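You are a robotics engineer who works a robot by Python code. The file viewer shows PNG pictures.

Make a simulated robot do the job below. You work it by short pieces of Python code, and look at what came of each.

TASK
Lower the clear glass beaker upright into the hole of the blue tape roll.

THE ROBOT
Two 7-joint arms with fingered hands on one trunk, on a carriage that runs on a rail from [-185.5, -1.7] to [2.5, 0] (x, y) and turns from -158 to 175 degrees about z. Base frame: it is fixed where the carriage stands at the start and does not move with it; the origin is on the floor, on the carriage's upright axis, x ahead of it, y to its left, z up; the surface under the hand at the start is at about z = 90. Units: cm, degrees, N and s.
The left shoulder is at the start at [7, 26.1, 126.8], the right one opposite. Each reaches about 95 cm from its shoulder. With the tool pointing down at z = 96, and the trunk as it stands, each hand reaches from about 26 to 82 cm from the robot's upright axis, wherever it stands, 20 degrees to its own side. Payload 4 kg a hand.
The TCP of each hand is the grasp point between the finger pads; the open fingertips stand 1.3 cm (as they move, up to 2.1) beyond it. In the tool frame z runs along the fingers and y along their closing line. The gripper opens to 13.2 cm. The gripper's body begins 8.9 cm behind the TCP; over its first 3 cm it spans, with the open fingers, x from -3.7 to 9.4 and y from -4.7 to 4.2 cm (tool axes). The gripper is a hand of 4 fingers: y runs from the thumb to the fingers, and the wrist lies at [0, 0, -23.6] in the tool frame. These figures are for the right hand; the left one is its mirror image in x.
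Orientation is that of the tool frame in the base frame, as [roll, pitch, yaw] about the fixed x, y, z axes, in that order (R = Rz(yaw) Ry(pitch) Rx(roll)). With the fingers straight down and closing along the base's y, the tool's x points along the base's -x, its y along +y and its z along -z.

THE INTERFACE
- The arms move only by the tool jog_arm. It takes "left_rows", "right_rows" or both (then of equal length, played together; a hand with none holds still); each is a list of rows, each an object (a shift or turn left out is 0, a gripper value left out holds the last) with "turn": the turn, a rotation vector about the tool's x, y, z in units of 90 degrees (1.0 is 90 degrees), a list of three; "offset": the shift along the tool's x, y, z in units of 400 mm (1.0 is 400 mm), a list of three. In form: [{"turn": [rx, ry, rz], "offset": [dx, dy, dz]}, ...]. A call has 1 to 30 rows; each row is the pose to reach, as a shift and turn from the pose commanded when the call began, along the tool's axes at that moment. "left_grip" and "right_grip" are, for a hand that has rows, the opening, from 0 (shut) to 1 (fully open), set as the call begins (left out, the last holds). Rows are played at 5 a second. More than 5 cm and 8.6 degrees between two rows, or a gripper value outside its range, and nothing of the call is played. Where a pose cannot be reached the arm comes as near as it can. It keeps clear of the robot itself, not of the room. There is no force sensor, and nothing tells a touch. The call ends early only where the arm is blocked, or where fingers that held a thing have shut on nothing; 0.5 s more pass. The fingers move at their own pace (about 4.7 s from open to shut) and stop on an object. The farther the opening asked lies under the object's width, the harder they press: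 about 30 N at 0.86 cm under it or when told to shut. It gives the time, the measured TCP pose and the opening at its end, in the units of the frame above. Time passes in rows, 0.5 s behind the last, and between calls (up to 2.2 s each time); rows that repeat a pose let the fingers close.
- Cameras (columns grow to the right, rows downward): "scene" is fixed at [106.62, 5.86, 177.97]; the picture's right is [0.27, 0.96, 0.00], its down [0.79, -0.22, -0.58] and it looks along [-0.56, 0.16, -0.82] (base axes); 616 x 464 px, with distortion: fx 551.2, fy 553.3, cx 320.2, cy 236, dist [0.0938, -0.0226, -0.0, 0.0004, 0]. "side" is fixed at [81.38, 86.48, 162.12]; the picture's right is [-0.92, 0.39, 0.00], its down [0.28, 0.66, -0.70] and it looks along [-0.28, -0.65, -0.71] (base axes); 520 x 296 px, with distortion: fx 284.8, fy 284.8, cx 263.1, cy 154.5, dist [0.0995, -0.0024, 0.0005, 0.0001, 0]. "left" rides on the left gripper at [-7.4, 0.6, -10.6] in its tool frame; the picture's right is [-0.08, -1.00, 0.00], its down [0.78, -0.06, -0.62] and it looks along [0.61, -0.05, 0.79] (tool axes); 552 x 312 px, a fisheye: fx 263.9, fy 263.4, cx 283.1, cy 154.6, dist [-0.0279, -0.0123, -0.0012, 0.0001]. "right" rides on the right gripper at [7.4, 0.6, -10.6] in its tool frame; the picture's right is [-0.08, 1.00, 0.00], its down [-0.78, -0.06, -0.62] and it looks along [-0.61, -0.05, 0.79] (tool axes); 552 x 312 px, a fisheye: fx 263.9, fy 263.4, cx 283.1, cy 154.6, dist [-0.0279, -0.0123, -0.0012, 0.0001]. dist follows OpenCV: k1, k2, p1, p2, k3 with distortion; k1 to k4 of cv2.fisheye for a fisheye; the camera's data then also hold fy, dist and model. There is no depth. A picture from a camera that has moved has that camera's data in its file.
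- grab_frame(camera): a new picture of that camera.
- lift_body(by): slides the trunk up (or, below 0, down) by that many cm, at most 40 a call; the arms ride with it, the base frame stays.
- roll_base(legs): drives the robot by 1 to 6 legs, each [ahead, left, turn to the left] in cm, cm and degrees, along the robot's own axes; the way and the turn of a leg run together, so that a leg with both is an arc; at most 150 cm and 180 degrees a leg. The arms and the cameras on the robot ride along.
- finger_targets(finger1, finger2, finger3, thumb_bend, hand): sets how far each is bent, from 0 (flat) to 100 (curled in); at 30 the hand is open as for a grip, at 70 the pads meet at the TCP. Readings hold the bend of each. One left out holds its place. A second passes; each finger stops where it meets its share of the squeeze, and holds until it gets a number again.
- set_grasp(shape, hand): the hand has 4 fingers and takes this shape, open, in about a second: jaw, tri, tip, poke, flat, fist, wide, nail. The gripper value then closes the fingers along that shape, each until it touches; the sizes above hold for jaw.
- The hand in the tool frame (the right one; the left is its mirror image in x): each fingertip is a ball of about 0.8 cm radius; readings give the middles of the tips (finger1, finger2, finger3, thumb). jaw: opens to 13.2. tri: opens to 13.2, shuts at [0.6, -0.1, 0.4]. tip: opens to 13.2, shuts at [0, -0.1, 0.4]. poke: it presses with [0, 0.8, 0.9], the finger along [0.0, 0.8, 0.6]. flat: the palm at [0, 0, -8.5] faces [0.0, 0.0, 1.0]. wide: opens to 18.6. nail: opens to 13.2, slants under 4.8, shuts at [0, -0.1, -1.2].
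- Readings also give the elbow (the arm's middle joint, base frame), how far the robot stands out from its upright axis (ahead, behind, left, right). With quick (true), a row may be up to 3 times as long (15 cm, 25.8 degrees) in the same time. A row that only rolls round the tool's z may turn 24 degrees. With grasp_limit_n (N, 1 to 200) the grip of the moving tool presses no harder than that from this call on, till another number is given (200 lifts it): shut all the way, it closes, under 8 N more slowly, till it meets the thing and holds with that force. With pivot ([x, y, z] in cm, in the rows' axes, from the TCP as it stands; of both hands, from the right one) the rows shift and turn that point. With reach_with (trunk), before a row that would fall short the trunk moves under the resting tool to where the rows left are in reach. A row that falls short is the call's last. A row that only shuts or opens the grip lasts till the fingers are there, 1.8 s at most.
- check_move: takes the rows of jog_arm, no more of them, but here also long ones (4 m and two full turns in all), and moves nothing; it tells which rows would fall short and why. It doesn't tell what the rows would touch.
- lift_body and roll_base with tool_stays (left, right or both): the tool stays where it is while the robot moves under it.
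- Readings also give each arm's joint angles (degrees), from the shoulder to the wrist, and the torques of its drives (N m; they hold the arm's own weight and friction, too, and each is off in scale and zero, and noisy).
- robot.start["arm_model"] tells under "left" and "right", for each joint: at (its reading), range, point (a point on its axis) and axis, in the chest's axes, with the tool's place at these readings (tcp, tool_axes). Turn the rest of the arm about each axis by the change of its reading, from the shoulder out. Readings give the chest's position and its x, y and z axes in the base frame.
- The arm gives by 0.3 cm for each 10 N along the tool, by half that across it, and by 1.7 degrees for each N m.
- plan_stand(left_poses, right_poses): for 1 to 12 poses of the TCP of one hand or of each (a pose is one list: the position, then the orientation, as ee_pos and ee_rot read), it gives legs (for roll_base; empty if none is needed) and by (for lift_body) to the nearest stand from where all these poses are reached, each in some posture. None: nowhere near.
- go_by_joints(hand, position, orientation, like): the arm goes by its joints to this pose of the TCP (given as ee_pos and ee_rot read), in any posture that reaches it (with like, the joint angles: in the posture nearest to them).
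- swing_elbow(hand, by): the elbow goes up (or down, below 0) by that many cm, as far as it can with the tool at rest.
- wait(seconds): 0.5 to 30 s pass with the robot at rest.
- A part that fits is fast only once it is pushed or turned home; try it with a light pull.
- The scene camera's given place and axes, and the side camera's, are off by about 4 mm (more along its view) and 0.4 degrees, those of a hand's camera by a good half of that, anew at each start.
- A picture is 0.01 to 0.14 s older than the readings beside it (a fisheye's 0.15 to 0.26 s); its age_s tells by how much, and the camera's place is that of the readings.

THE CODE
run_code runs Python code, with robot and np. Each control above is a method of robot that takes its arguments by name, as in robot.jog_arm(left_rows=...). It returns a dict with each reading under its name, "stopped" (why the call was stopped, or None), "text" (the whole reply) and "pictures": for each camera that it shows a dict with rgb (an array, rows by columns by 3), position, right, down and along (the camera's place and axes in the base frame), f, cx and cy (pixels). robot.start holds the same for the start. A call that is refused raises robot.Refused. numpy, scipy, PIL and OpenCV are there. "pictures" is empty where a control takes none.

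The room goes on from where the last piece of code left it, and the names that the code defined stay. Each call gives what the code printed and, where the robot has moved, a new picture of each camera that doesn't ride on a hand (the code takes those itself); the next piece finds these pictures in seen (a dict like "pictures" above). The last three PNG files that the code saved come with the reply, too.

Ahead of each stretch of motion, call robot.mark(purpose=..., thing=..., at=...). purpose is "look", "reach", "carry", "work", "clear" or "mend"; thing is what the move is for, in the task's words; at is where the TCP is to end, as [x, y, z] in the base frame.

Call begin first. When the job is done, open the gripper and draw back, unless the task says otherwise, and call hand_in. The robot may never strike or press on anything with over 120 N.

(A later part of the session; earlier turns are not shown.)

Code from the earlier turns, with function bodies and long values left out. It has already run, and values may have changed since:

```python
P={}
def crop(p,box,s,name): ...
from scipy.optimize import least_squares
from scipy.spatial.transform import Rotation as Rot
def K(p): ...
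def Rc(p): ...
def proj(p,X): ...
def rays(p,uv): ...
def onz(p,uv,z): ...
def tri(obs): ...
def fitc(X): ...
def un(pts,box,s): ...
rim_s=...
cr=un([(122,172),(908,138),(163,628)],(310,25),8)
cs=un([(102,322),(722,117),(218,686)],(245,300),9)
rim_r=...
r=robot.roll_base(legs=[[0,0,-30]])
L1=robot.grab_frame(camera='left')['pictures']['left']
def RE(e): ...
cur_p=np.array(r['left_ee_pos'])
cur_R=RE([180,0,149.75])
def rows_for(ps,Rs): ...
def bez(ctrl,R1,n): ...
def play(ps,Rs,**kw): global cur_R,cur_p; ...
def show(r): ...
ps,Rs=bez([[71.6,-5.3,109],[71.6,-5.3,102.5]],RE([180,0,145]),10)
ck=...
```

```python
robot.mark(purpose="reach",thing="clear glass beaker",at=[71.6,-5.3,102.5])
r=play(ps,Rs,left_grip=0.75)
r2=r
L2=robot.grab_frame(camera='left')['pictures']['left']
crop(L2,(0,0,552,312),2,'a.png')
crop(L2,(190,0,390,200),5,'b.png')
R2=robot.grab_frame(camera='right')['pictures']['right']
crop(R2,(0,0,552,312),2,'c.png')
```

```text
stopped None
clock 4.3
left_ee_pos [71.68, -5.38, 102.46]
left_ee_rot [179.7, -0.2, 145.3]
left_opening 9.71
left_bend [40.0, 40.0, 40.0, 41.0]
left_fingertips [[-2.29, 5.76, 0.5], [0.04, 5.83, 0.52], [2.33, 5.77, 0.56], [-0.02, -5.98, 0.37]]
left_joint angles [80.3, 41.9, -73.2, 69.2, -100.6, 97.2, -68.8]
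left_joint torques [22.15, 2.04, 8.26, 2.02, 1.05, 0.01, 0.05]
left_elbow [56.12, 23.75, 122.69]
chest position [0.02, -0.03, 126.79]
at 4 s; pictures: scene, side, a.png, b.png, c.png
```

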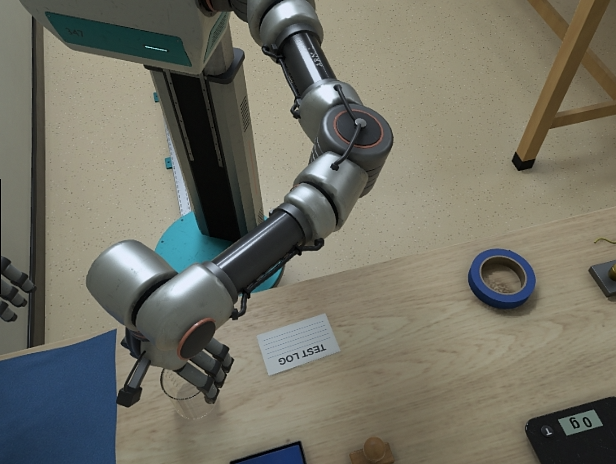

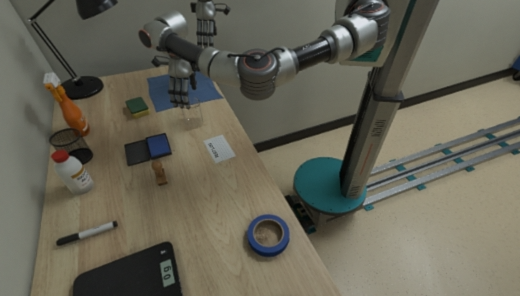

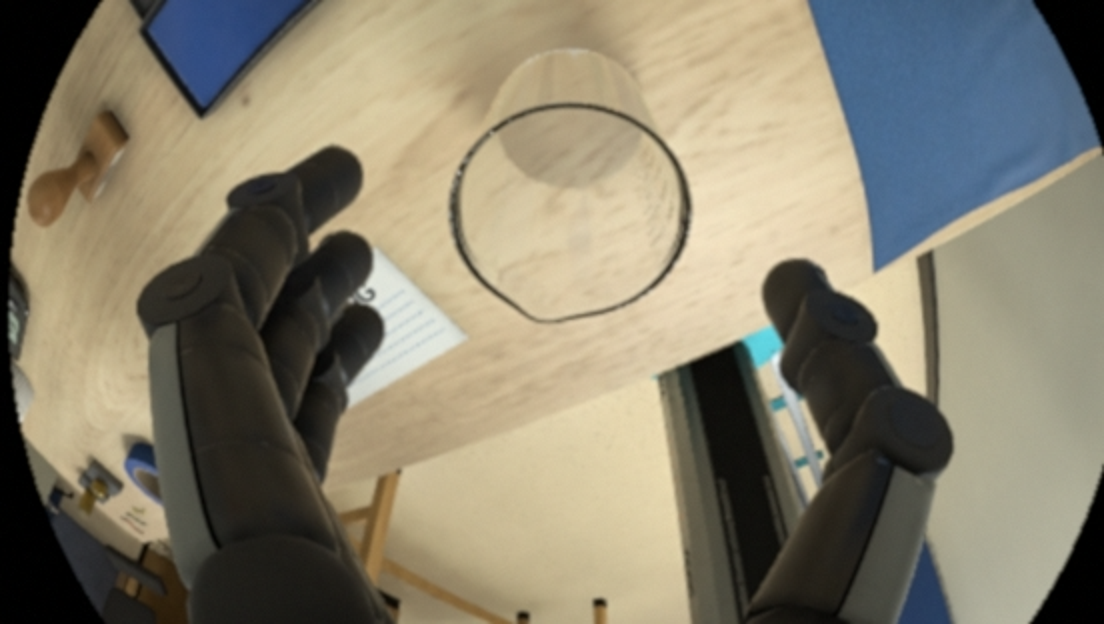

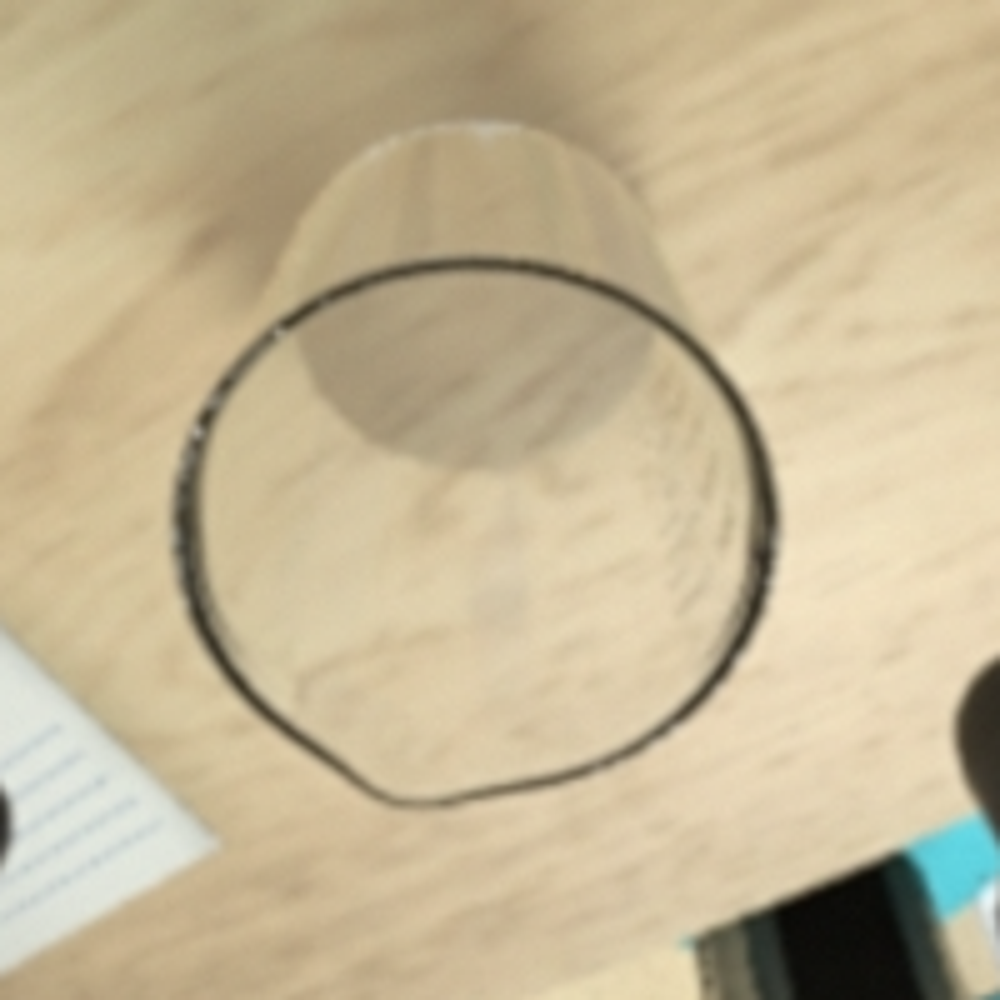

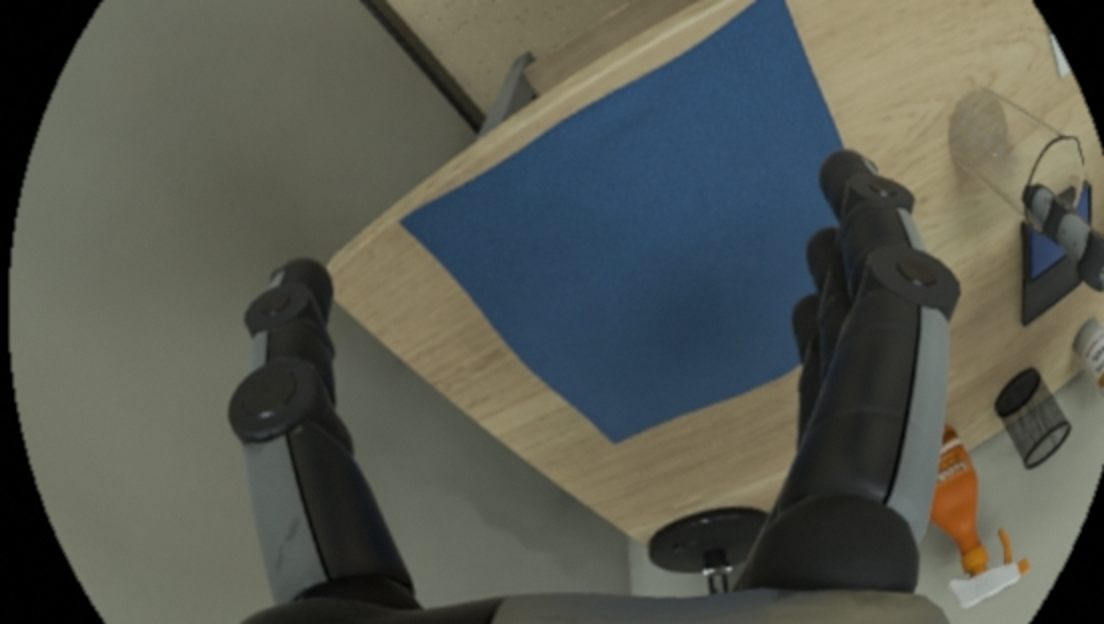

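```python
rim_l=un([(187,520),(200,430),(235,372),(282,330),(370,280),(475,262),(580,279),(670,328),(735,403),(765,510),(755,600),(715,678),(650,740),(198,610),(240,685)],(190,0),5)
bot_l=un([(300,220),(340,175),(380,148),(430,127),(485,121),(540,131),(590,157),(635,200)],(190,0),5)
bot_l2=un([(300,360),(330,415),(390,455),(480,472),(560,455),(620,410),(652,355)],(190,0),5)
for z in [99,99.3,99.6]: print(z,fitc(onz(L2,rim_l,z)))
for z in [89.8,90,90.3]: print(z,fitc(onz(L2,np.r_[bot_l,bot_l2],z)))
print(onz(L2,un([(220,845)],(190,0),5),89.9),onz(L1,un([(403,97),(468,184),(634,92)],(0,0),2),89.9))
print(tri([(L2,un([(220,845)],(190,0),5)[0]),(L1,un([(634,92)],(0,0),2)[0])]))
print(tri([(L2,un([(874,273)],(0,0),2)[0]),(L1,un([(943,96)],(0,0),2)[0])]))
print(L2['position'],L2['along'])
```

```text
99 [71.626 -5.297  3.644  0.041]
99.3 [71.767 -5.377  3.567  0.04 ]
99.6 [71.908 -5.458  3.49   0.039]
89.8 [71.856 -5.431  3.497  0.034]
90 [71.911 -5.463  3.467  0.033]
90.3 [71.994 -5.51   3.422  0.033]
[[63.631  6.343 89.9  ]] [[70.381 19.488 89.9  ]
 [62.576 18.882 89.9  ]
 [63.649  5.808 89.9  ]]
(array([63.945,  5.861, 90.579]), [array([0.8, 0.5]), array([-0.7, -0.6])])
(array([ 56.085, -17.233,  90.526]), [array([0.8, 0.5]), array([-0.6, -0.4])])
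[ 78.29  -9.12 113.21] [-0.532  0.314 -0.786]
at 4 s; pictures: none, as the robot has not moved
```

```python
robot.mark(purpose="reach",thing="clear glass beaker",at=[71.8,-5.3,96.8])
ps,Rs=bez([[71.8,-5.3,96.8]],RE([180,0,145]),6)
r=play(ps,Rs)
L3=robot.grab_frame(camera='left')['pictures']['left']; r3=r
r=play([cur_p],[cur_R],left_grip=0.0,grasp_limit_n=12)
L4=robot.grab_frame(camera='left')['pictures']['left']; r4=r
crop(L3,(0,0,552,312),2,'a.png')
crop(L4,(0,0,552,312),2,'b.png')
```

```text
stopped None
clock 6.0
left_ee_pos [71.89, -5.38, 96.99]
left_ee_rot [179.7, 0.0, 144.8]
left_opening 9.71
left_bend [40.0, 40.0, 40.0, 41.0]
left_fingertips [[-2.29, 5.76, 0.5], [0.04, 5.83, 0.52], [2.33, 5.77, 0.56], [-0.02, -5.98, 0.37]]
left_joint angles [75.8, 41.6, -74.3, 67.8, -102.3, 91.8, -70.3]
left_joint torques [21.38, 2.68, 8.02, 1.76, 0.98, 0.02, 0.02]
left_elbow [55.92, 23.8, 120.38]
chest position [0.01, -0.03, 126.79]
stopped None
clock 8.8
left_ee_pos [71.88, -5.38, 97.0]
left_ee_rot [179.7, 0.0, 144.8]
left_opening 5.84
left_bend [57.0, 52.0, 56.0, 50.0]
left_fingertips [[-2.31, 2.91, 0.52], [-0.04, 3.72, 0.49], [2.28, 3.11, 0.53], [-0.03, -4.35, 0.34]]
left_joint angles [75.8, 41.6, -74.3, 67.9, -102.3, 91.8, -70.2]
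left_joint torques [21.67, 2.25, 8.18, 1.95, 1.0, 0.04, 0.01]
left_elbow [55.92, 23.8, 120.38]
chest position [0.01, -0.03, 126.79]
at 9 s; pictures: scene, side, a.png, b.png
```

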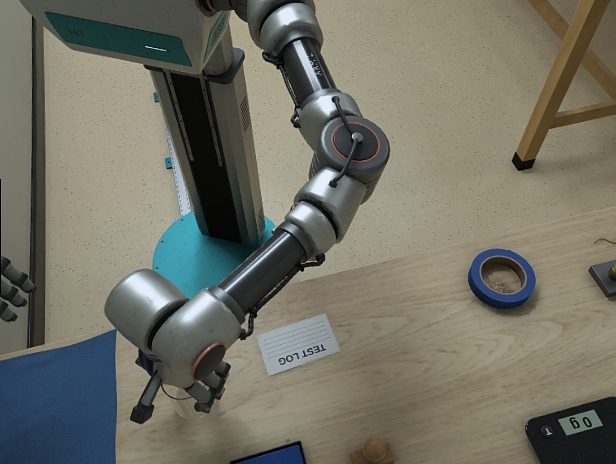

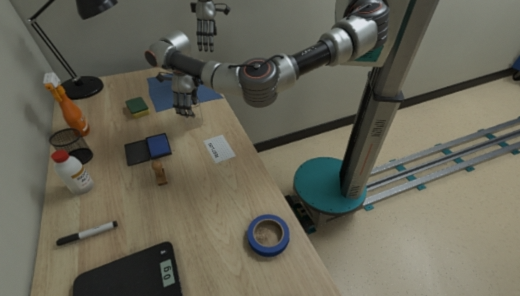

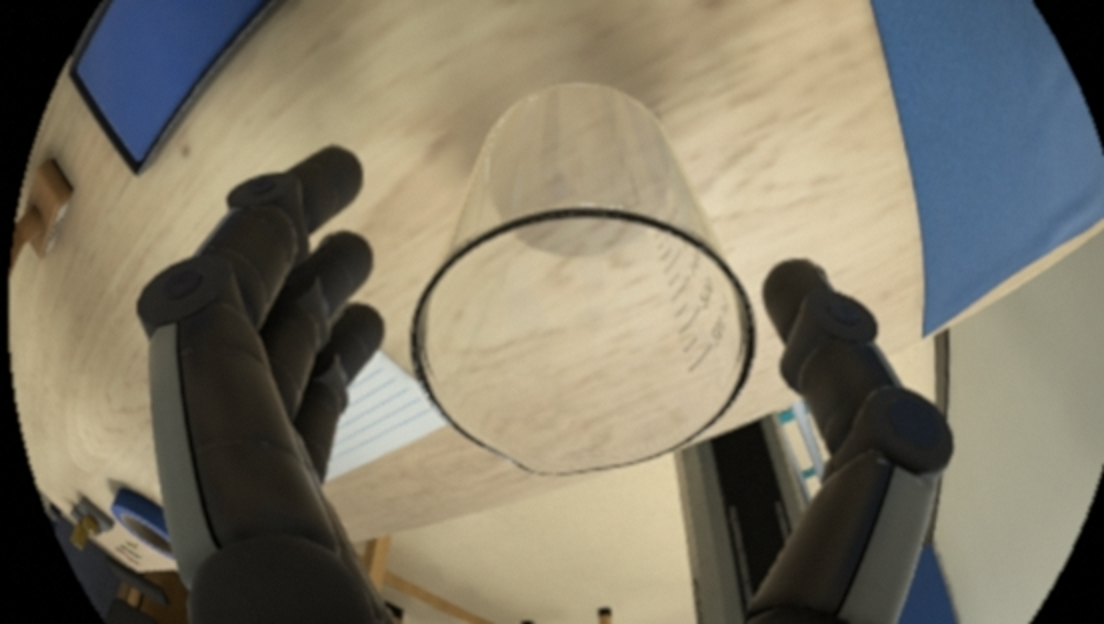

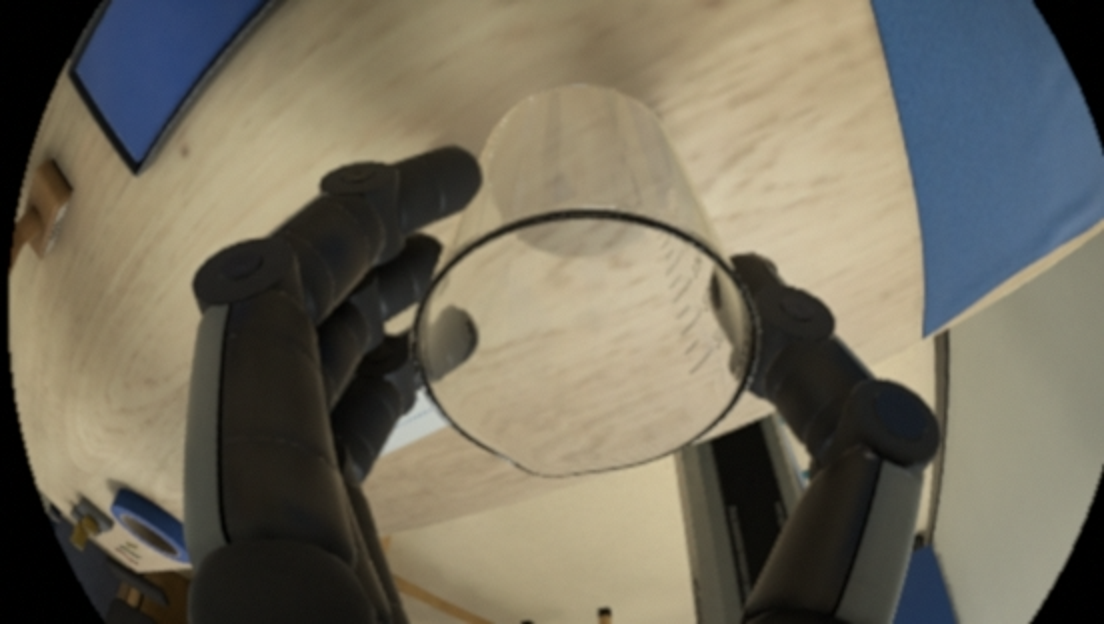

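```python
from scipy.interpolate import PchipInterpolator as Pc
tgt=np.array([65.2,51.3,101.8])
robot.mark(purpose="carry",thing="clear glass beaker",at=tgt.tolist())
n=26
t=np.arange(1,n+1)/n
u=np.clip((t-0.1)/0.87,0,1); s=u*u*(3-2*u)
z=Pc([-0.1,0,0.12,0.32,0.7,1,1.1],[cur_p[2],cur_p[2],cur_p[2]+2.6,104,104,tgt[2],tgt[2]])(t)
ps=[np.r_[cur_p[:2]+(tgt[:2]-cur_p[:2])*a,b] for a,b in zip(s,z)]
Rs=[RE([180,0,145+25*a]) for a in s]
print(np.linalg.norm(np.diff(np.r_[[cur_p],ps],axis=0),axis=1).max())
ck=robot.check_move(left_rows=rows_for(ps,Rs));print(ck['text'])
if 'every row is in reach' in ck['text']:
    r=play(ps,Rs); r5=r
    L5=robot.grab_frame(camera='left')['pictures']['left']
    crop(L5,(0,0,552,312),2,'a.png')
    crop(L5,(190,0,400,250),5,'b.png')
```

```text
3.7713195597339455
every row is in reach
left fingertips at the last pose, as now bent (base frame): [[68.1, 53.7, 101.4], [66.0, 54.9, 101.4], [63.6, 54.7, 101.4], [64.5, 46.9, 101.6]]
stopped None
clock 14.3
left_ee_pos [65.39, 51.29, 101.94]
left_ee_rot [179.9, -0.1, 169.8]
left_opening 5.79
left_bend [57.0, 52.0, 56.0, 50.0]
left_fingertips [[-2.31, 2.91, 0.52], [-0.04, 3.72, 0.49], [2.28, 3.11, 0.53], [-0.01, -4.25, 0.31]]
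left_joint angles [69.4, 105.1, -80.0, 73.5, -82.2, 82.1, -101.6]
left_joint torques [3.31, 8.6, 8.47, -0.78, 1.16, 0.02, -0.01]
left_elbow [32.57, 53.83, 129.58]
chest position [0.03, -0.02, 126.84]
at 14 s; pictures: scene, side, a.png, b.png
```

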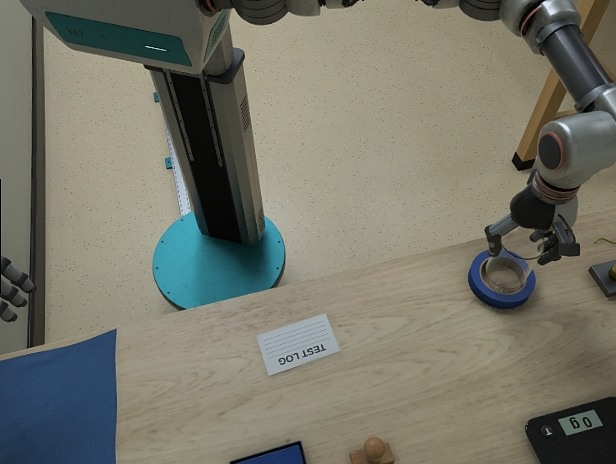

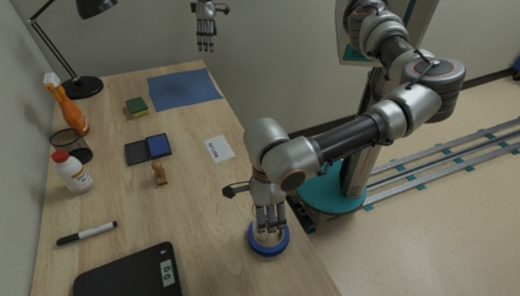

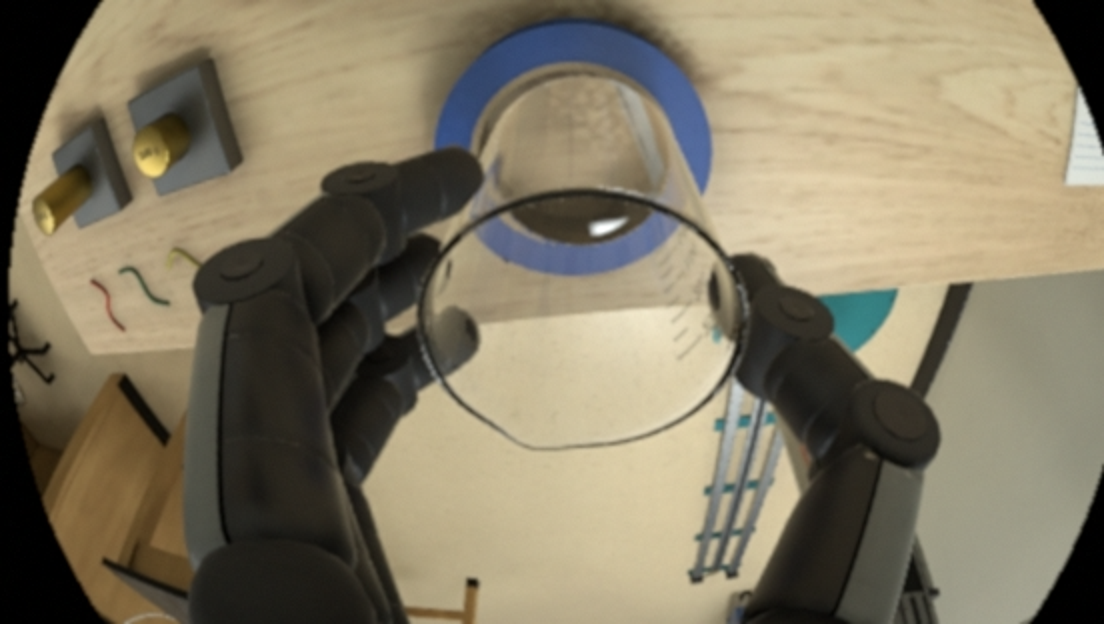

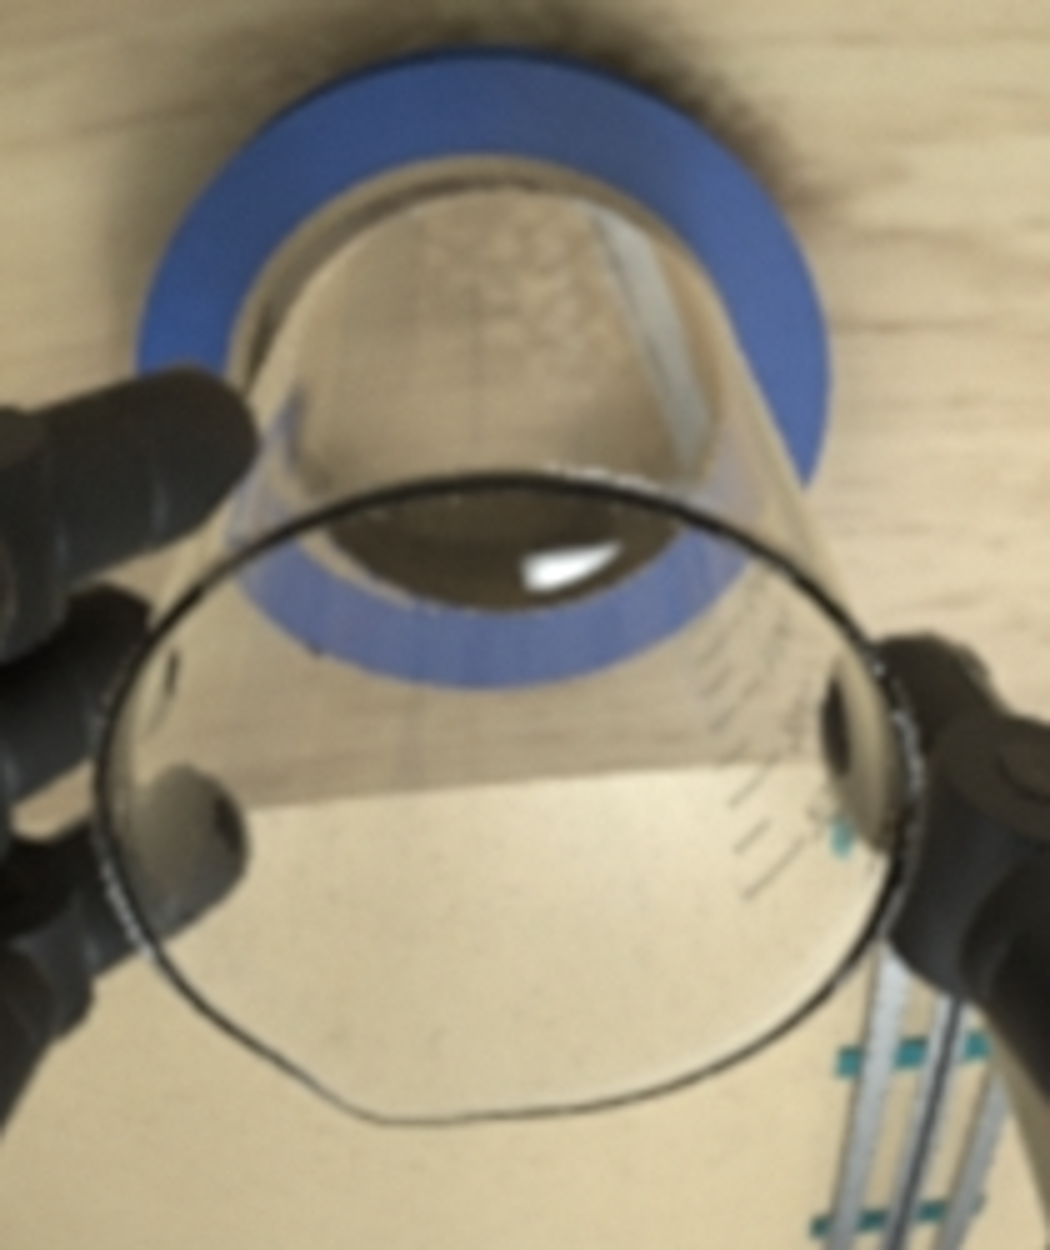

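```python
from scipy.ndimage import map_coordinates,gaussian_filter,gaussian_filter1d
def circ(c,rad,ang,tilt=(0,0)):
    R=Rot.from_rotvec([tilt[0],tilt[1],0],degrees=True)
    return np.array(c)+R.apply(np.c_[rad*np.cos(ang),rad*np.sin(ang),0*ang])
def cres(p,uv,c,rad,tilt=(0,0)):
    nrm=Rot.from_rotvec([tilt[0],tilt[1],0],degrees=True).apply([0,0,1])
    d=rays(p,uv);t=((np.array(c)-p['position'])@nrm)/(d@nrm)
    return np.linalg.norm(p['position']+d*t[:,None]-c,axis=1)-rad
def refine(p,c,rad,ang,img,mode,w=4,tilt=(0,0)):
    a=proj(p,circ(c,rad,ang,tilt));b=proj(p,circ(c,rad,ang+0.01,tilt));tg=b-a;tg/=np.linalg.norm(tg,axis=1)[:,None]
    nr=np.c_[tg[:,1],-tg[:,0]];cc=proj(p,c)[0];nr*=np.sign(((a-cc)*nr).sum(1))[:,None]
    s=np.arange(-w,w,0.1);out=[]
    for q,m in zip(a,nr):
        pts=q+s[:,None]*m;v=map_coordinates(img,[pts[:,1],pts[:,0]],order=3,mode='nearest');v=gaussian_filter1d(v,5)
        i=np.argmin(v) if mode=='dark' else np.argmax(np.gradient(v)*(1 if mode=='up' else -1))
        out.append(pts[i])
    return np.array(out)
gray=lambda p:p['rgb'].astype(float).mean(2)
ang=np.radians(np.arange(136+40,136+321,5.))
e2=refine(L2,[71.8,-5.4,99.35],3.55,ang,gray(L2),'dark')
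e3=refine(L3,[71.8,-5.4,99.35],3.55,ang,gray(L3),'dark',w=7)
f=least_squares(lambda x:np.r_[cres(L2,e2,x[:3],x[3]),cres(L3,e3,x[:3],x[3])],[71.8,-5.4,99.3,3.5],loss='soft_l1',f_scale=.02);print('rim',f.x,np.std(f.fun));RR=f.x[3];rim0=f.x[:3]
for p,e in[(L2,e2),(L3,e3)]:
    f=least_squares(lambda x:cres(p,e,x[:3],RR,x[3:]),[71.8,-5.4,99.3,0,0],loss='soft_l1',f_scale=.02);print(f.x,np.std(f.fun))
f=least_squares(lambda x:cres(L3,e3,x[:3],RR),[71.8,-5.4,99.3],loss='soft_l1',f_scale=.02);print('L3',f.x,np.std(f.fun),RE(r3['left_ee_rot']).inv().apply(f.x-r3['left_ee_pos']))
m5=un([(100,790),(115,700),(165,620),(250,550),(370,500),(500,481),(630,497),(750,547),(840,620),(912,790),(880,920),(800,1015),(700,1072),(150,950),(215,1020)],(190,0),5)
f=least_squares(lambda x:cres(L5,m5,x[:3],RR),[65,51,104]);print(f.x,np.std(f.fun))
e5=refine(L5,f.x,RR,ang+np.radians(25),gray(L5),'dark',w=2.5)
f=least_squares(lambda x:cres(L5,e5,x[:3],RR),f.x,loss='soft_l1',f_scale=.02);print('L5',f.x,np.std(f.fun),RE(r5['left_ee_rot']).inv().apply(f.x-r5['left_ee_pos']));rim5=f.x
f=least_squares(lambda x:cres(L5,e5,x[:3],RR,x[3:]),np.r_[f.x,0,0],loss='soft_l1',f_scale=.02);print(f.x,np.std(f.fun))
blue=lambda p:(p['rgb'][...,2].astype(float)-p['rgb'][...,0])
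m=un([(230,345),(250,285),(310,212),(390,168),(480,153),(570,168),(650,213),(710,280),(400,603),(340,572)],(190,0),5)
mo=un([(137,350),(160,260),(220,175),(320,98),(480,58),(620,85),(730,155),(805,265),(832,370),(810,475),(740,575),(630,655),(490,689),(380,675),(270,620)],(190,0),5)
for z in [92.2,92.5,92.8]: print(z,fitc(onz(L5,m,z)),fitc(onz(L5,mo,z)))
A=np.radians(np.arange(0,360,6.))
E={}
for c in ['scene','side']:
    cc=[65.35,51.4,92.7] if c=='scene' else [64.8,50.87,92.7]
    E[c]=refine(P[c],cc,4.05,A,blue(P[c]),'up',w=2.5)
    for z in [92.2,92.5,92.8]: print(c,z,fitc(onz(P[c],E[c],z)))
S5=seen['scene'];D5=seen['side']
crop(S5,(460,205,590,320),8,'a.png');crop(D5,(230,185,305,270),11,'b.png');crop(L4,(190,0,400,250),5,'c.png')
```

```text
rim [ 72.246  -5.704 100.341   3.287] 0.11639998975329163
[ 72.238  -5.65  100.273   1.726   2.546] 0.014319368702106957
[ 72.214  -5.726 100.311   0.092  -0.132] 0.15323543326627573
L3 [ 72.212  -5.723 100.307] 0.15427624185999833 [-0.461 -0.077 -3.317]
[ 65.781  50.984 104.88 ] 0.026018722108901996
L5 [ 65.778  50.992 104.896] 0.05733029450960526 [-0.429 -0.219 -2.957]
[ 65.727  51.009 104.805  -1.183   1.029] 0.05454380918106744
92.2 [64.633 51.235  4.218  0.027] [64.581 51.203  5.794  0.045]
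92.5 [64.752 51.225  4.157  0.027] [64.701 51.194  5.709  0.044]
92.8 [64.871 51.215  4.095  0.026] [64.821 51.185  5.624  0.043]
scene 92.2 [65.057 51.66   4.123  0.015]
scene 92.5 [65.203 51.5    4.108  0.015]
scene 92.8 [65.348 51.339  4.094  0.015]
side 92.2 [64.669 50.59   4.189  0.021]
side 92.5 [64.74  50.744  4.171  0.021]
side 92.8 [64.812 50.898  4.153  0.021]
at 14 s; pictures: a.png, b.png, c.png
```

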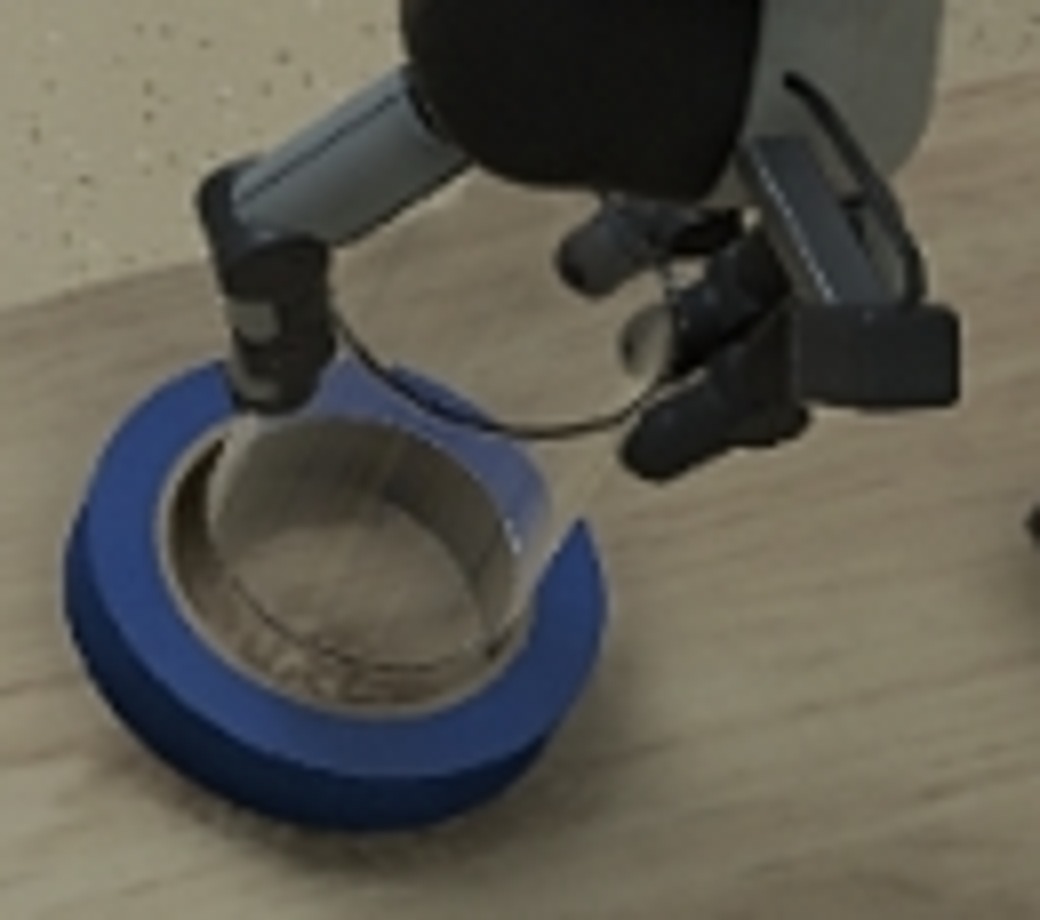

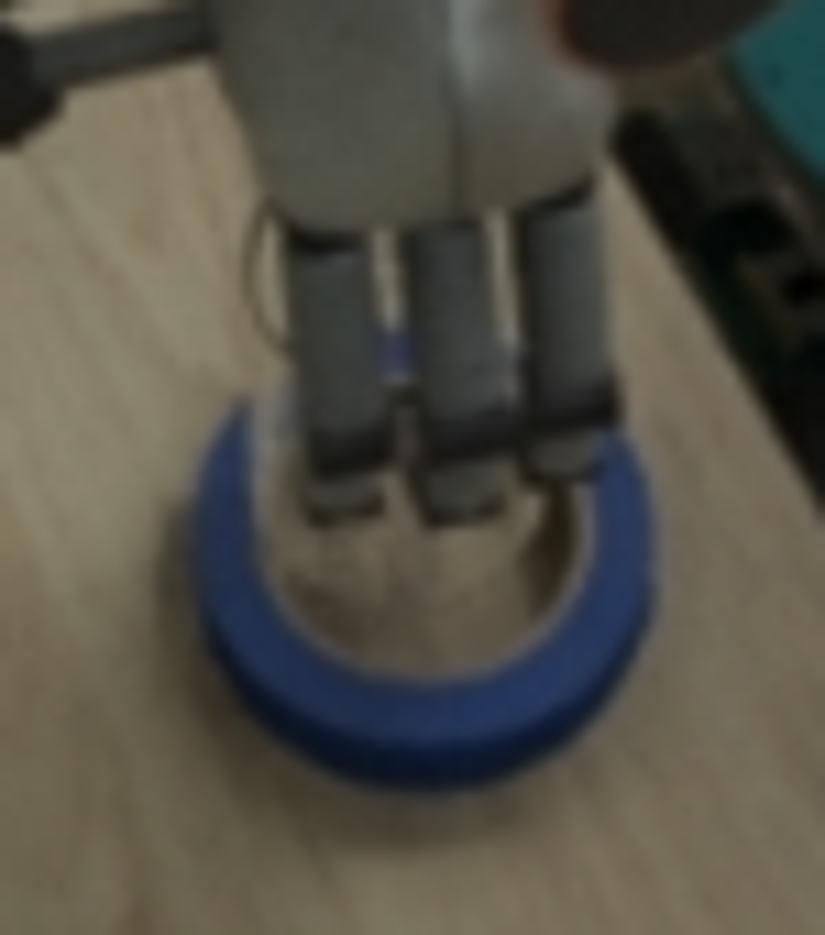

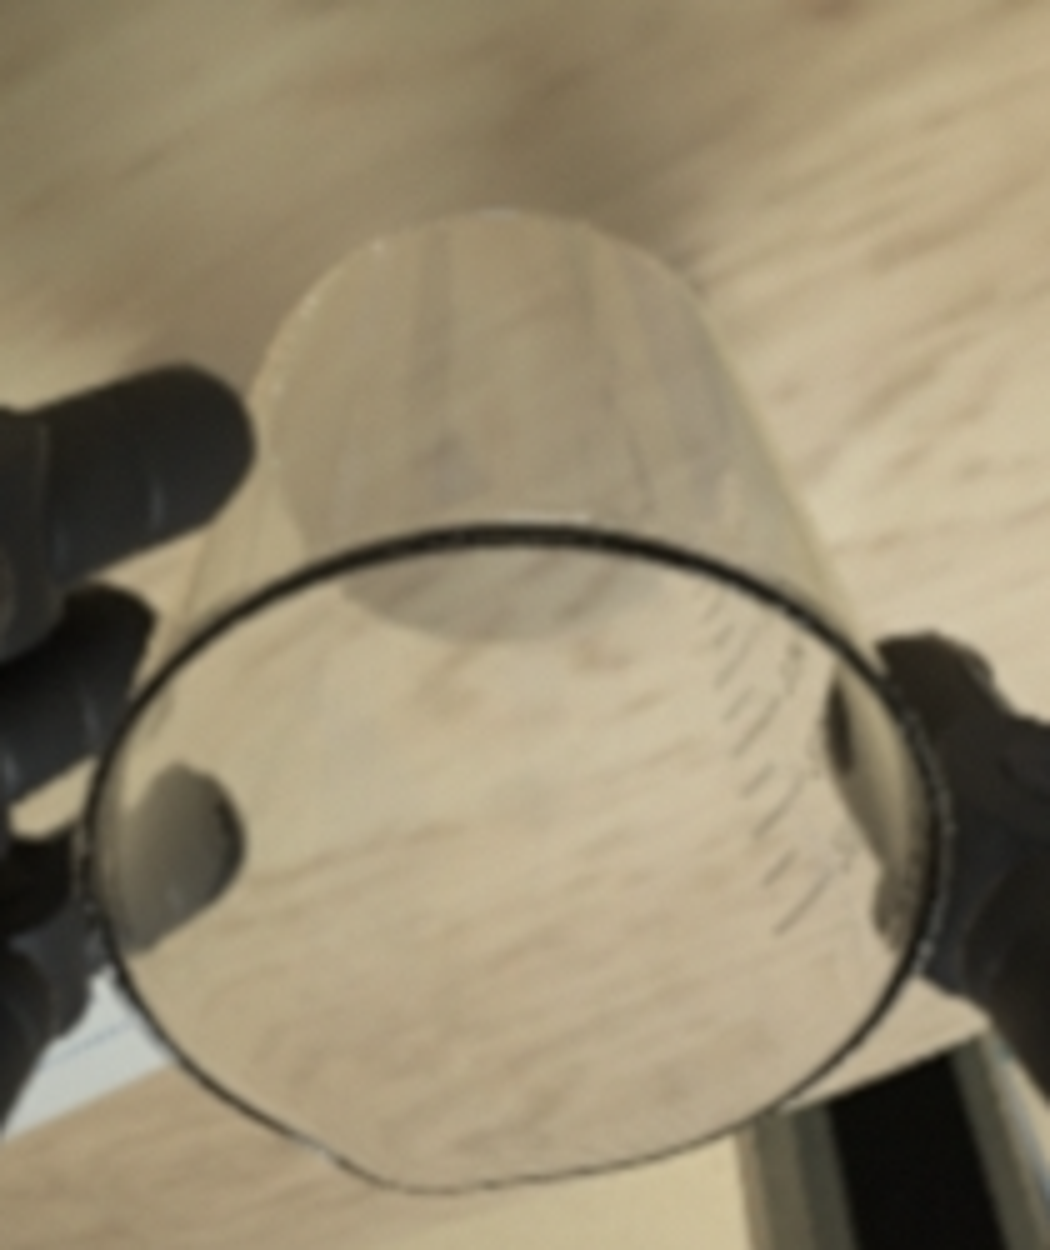

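```python
RR=3.45
m4=un([(85,850),(100,755),(150,680),(250,602),(380,553),(520,536),(650,553),(780,605),(880,685),(942,840),(915,965),(830,1075),(720,1137),(130,995),(215,1090)],(190,0),5)
for p,mm,rr in[(L4,m4,r4),(L5,m5,r5)]:
    f=least_squares(lambda x:cres(p,mm,x[:3],RR),np.array(rr['left_ee_pos'])+[0,0,2.5]);print('rim',f.x,np.std(f.fun),RE(rr['left_ee_rot']).inv().apply(f.x-rr['left_ee_pos']))
    zb=f.x[2]-9.3
    b=un([(275,345),(310,298),(380,245),(440,220),(505,211),(590,226),(660,263),(705,308),(400,622),(500,641),(600,622)],(190,0),5) if p is L4 else un([(275,335),(305,272),(355,228),(420,198),(495,187),(570,198),(700,290),(420,603),(500,615),(580,603)],(190,0),5)
    print(' foot',zb,fitc(onz(p,b,zb)))
    f=least_squares(lambda x:cres(p,mm,x[:3],RR,x[3:]),np.r_[f.x,0,0]);print(' tilt',f.x,np.std(f.fun))
bs=un([(212,520),(220,572),(255,620),(310,655),(380,670),(440,666),(490,645),(520,600)],(460,205),8)
rs=un([(340,328),(365,362),(405,395),(460,422),(530,434),(590,428),(635,408)],(460,205),8)
for z in [94.4,94.7,95]:
    print(z,'scene foot',least_squares(lambda x:cres(S5,bs,[x[0],x[1],z],3.35),[65,51]).x,'rim',least_squares(lambda x:cres(S5,rs,[x[0],x[1],z+9.2],3.45),[65,51]).x)
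ds=un([(275,205),(255,240),(250,280),(262,325),(285,345)],(230,185),11)
print(onz(D5,ds,103.9),least_squares(lambda x:cres(D5,ds,[x[0],x[1],103.9],3.47),[65,51]).x)
```

```text
rim [ 71.958  -5.656 100.232] 0.039161081274592724 [-0.223 -0.164 -3.233]
 foot 90.93162149163214 [71.973 -5.728  3.289  0.031]
 tilt [ 71.942  -5.609 100.178  -0.898   1.369] 0.01889282231717905
rim [ 65.433  51.004 104.493] 0.0273125830487 [-0.089 -0.269 -2.554]
 foot 95.19294110519887 [65.543 50.925  3.377  0.022]
 tilt [ 65.418  51.032 104.464  -1.173   0.408] 0.012402937040644532
94.4 scene foot [65.878 51.129] rim [65.72  51.412]
94.7 scene foot [66.011 50.976] rim [65.871 51.238]
95 scene foot [66.144 50.822] rim [66.022 51.064]
[[ 67.388  48.265 103.9  ]
 [ 68.136  48.948 103.9  ]
 [ 68.616  49.865 103.9  ]
 [ 68.793  51.022 103.9  ]
 [ 68.522  51.676 103.9  ]] [65.249 50.912]
at 14 s; pictures: none, as the robot has not moved
```

```python
tgt=cur_p+[-0.63,0.3,-1.4]
robot.mark(purpose="carry",thing="clear glass beaker",at=tgt.tolist())
ps,Rs=bez([tgt+[0,0,0.8],tgt],cur_R,4)
r=play(ps,Rs); r6=r
L6=robot.grab_frame(camera='left')['pictures']['left']
S6=robot.grab_frame(camera='scene')['pictures']['scene']
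crop(L6,(190,0,400,250),5,'a.png');crop(S6,(460,205,590,320),8,'b.png')
```

```text
stopped None
clock 15.3
left_ee_pos [64.77, 51.52, 100.53]
left_ee_rot [179.8, -0.1, 169.8]
left_opening 5.79
left_bend [57.0, 52.0, 56.0, 50.0]
left_fingertips [[-2.31, 2.91, 0.52], [-0.04, 3.72, 0.49], [2.28, 3.11, 0.53], [-0.01, -4.25, 0.31]]
left_joint angles [68.8, 105.9, -82.5, 74.5, -81.2, 79.2, -101.7]
left_joint torques [3.09, 8.88, 8.66, -0.62, 1.18, 0.07, 0.03]
left_elbow [32.31, 53.89, 129.88]
chest position [0.03, -0.02, 126.84]
at 15 s; pictures: scene, side, a.png, b.png
```

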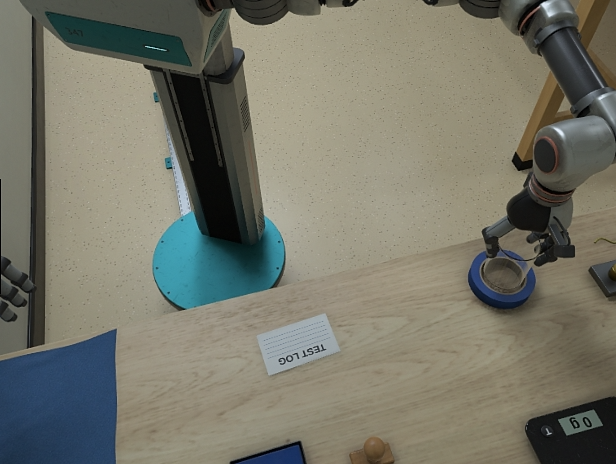

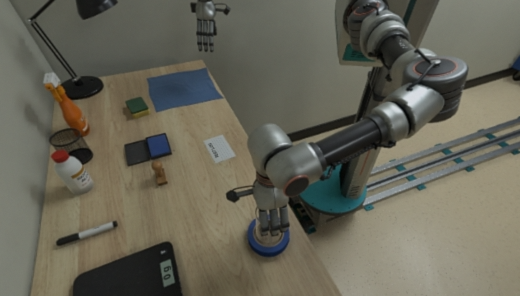

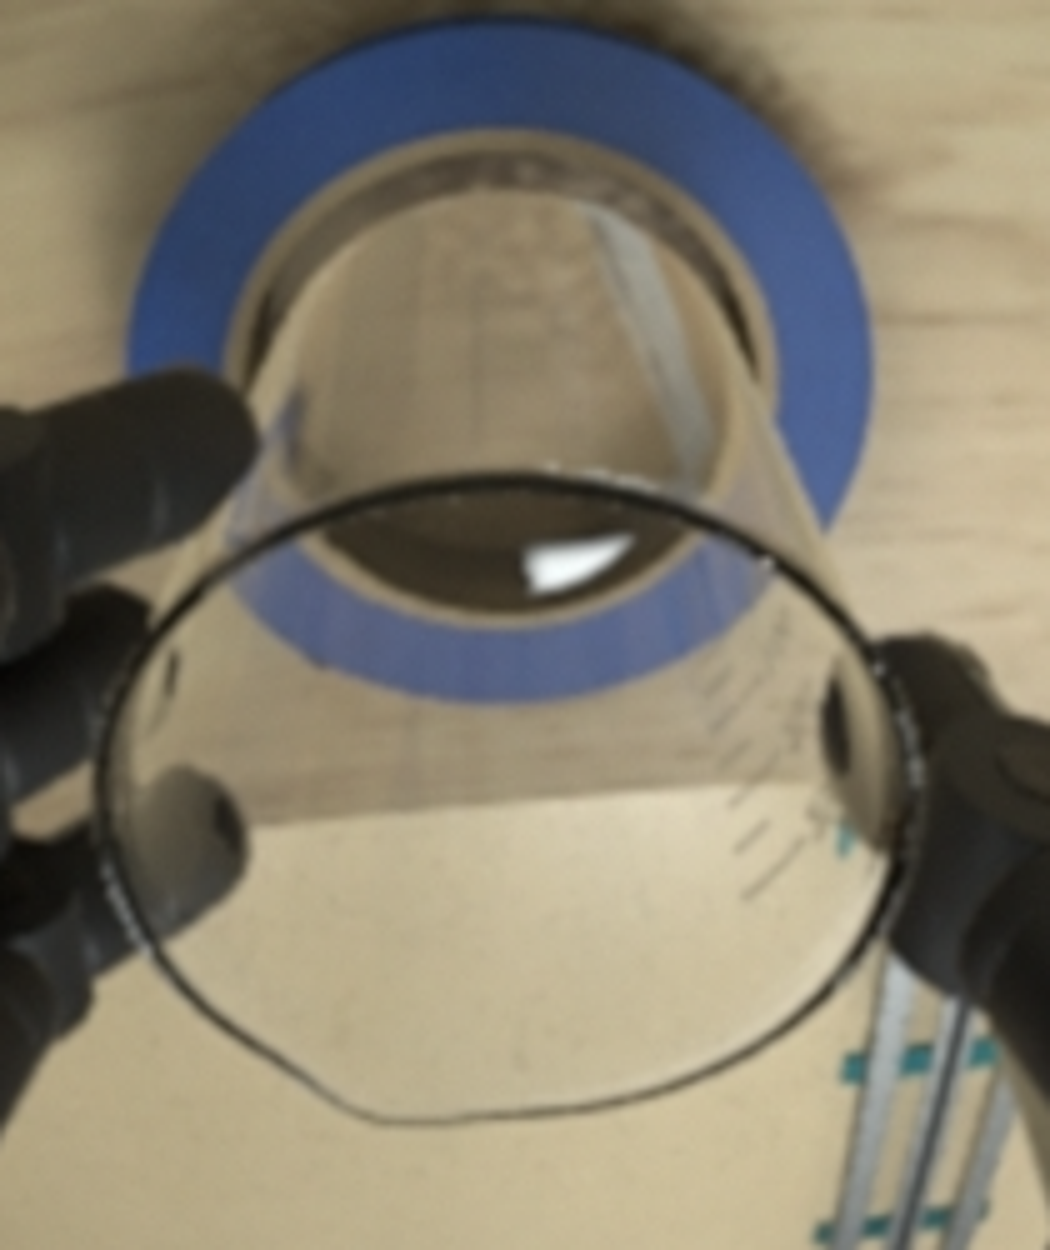

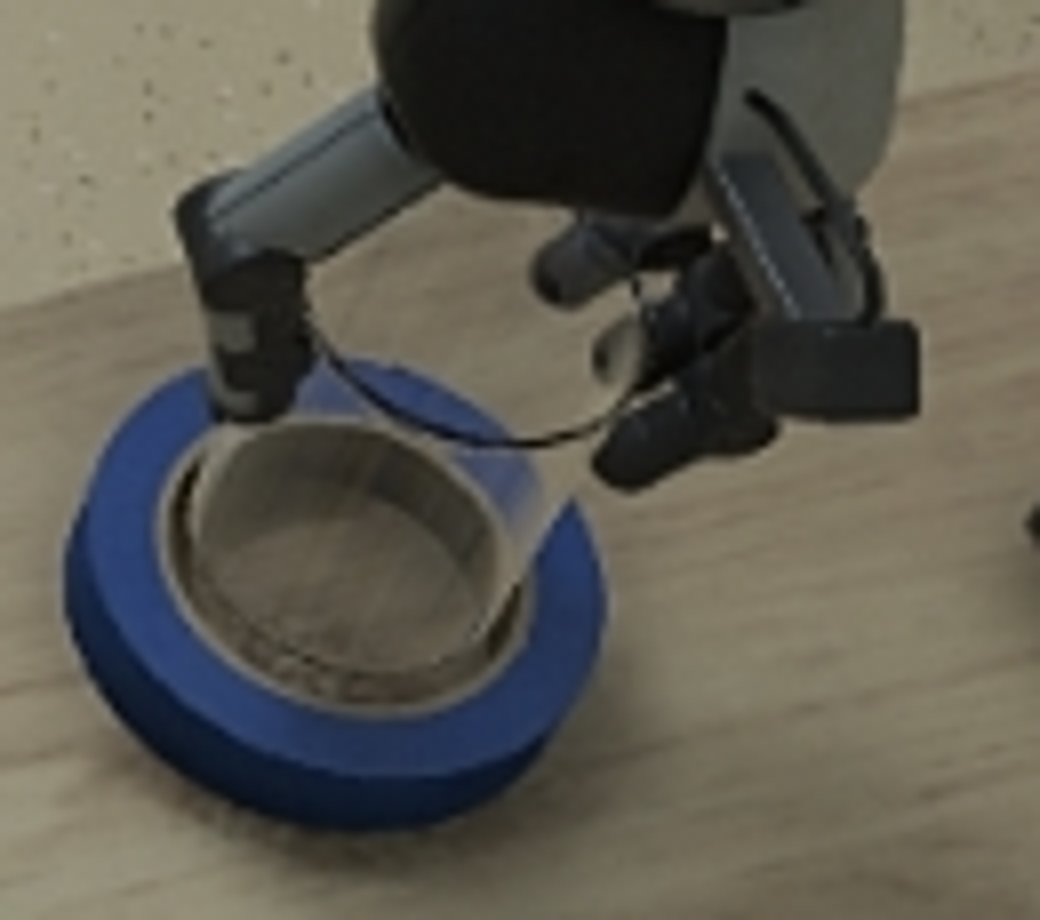

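```python
tgt=np.r_[cur_p[:2],97.4]
robot.mark(purpose="carry",thing="clear glass beaker",at=tgt.tolist())
ps,Rs=bez([tgt],cur_R,8)
r=play(ps,Rs); r7=r
L7=robot.grab_frame(camera='left')['pictures']['left']
S7=robot.grab_frame(camera='scene')['pictures']['scene']
crop(L7,(190,0,400,250),5,'a.png');crop(S7,(460,205,590,320),8,'b.png')
```

```text
stopped None
clock 17.2
left_ee_pos [64.67, 51.42, 97.63]
left_ee_rot [179.7, 0.0, 169.8]
left_opening 5.83
left_bend [58.0, 52.0, 56.0, 50.0]
left_fingertips [[-2.31, 2.91, 0.52], [-0.04, 3.72, 0.49], [2.28, 3.11, 0.53], [0.0, -4.4, 0.31]]
left_joint angles [67.6, 104.9, -86.3, 73.9, -79.6, 74.4, -102.1]
left_joint torques [1.95, 8.56, 6.92, -0.41, 0.75, 0.2, 0.06]
left_elbow [32.78, 53.64, 129.42]
chest position [-0.03, -0.08, 126.84]
at 17 s; pictures: scene, side, a.png, b.png
```

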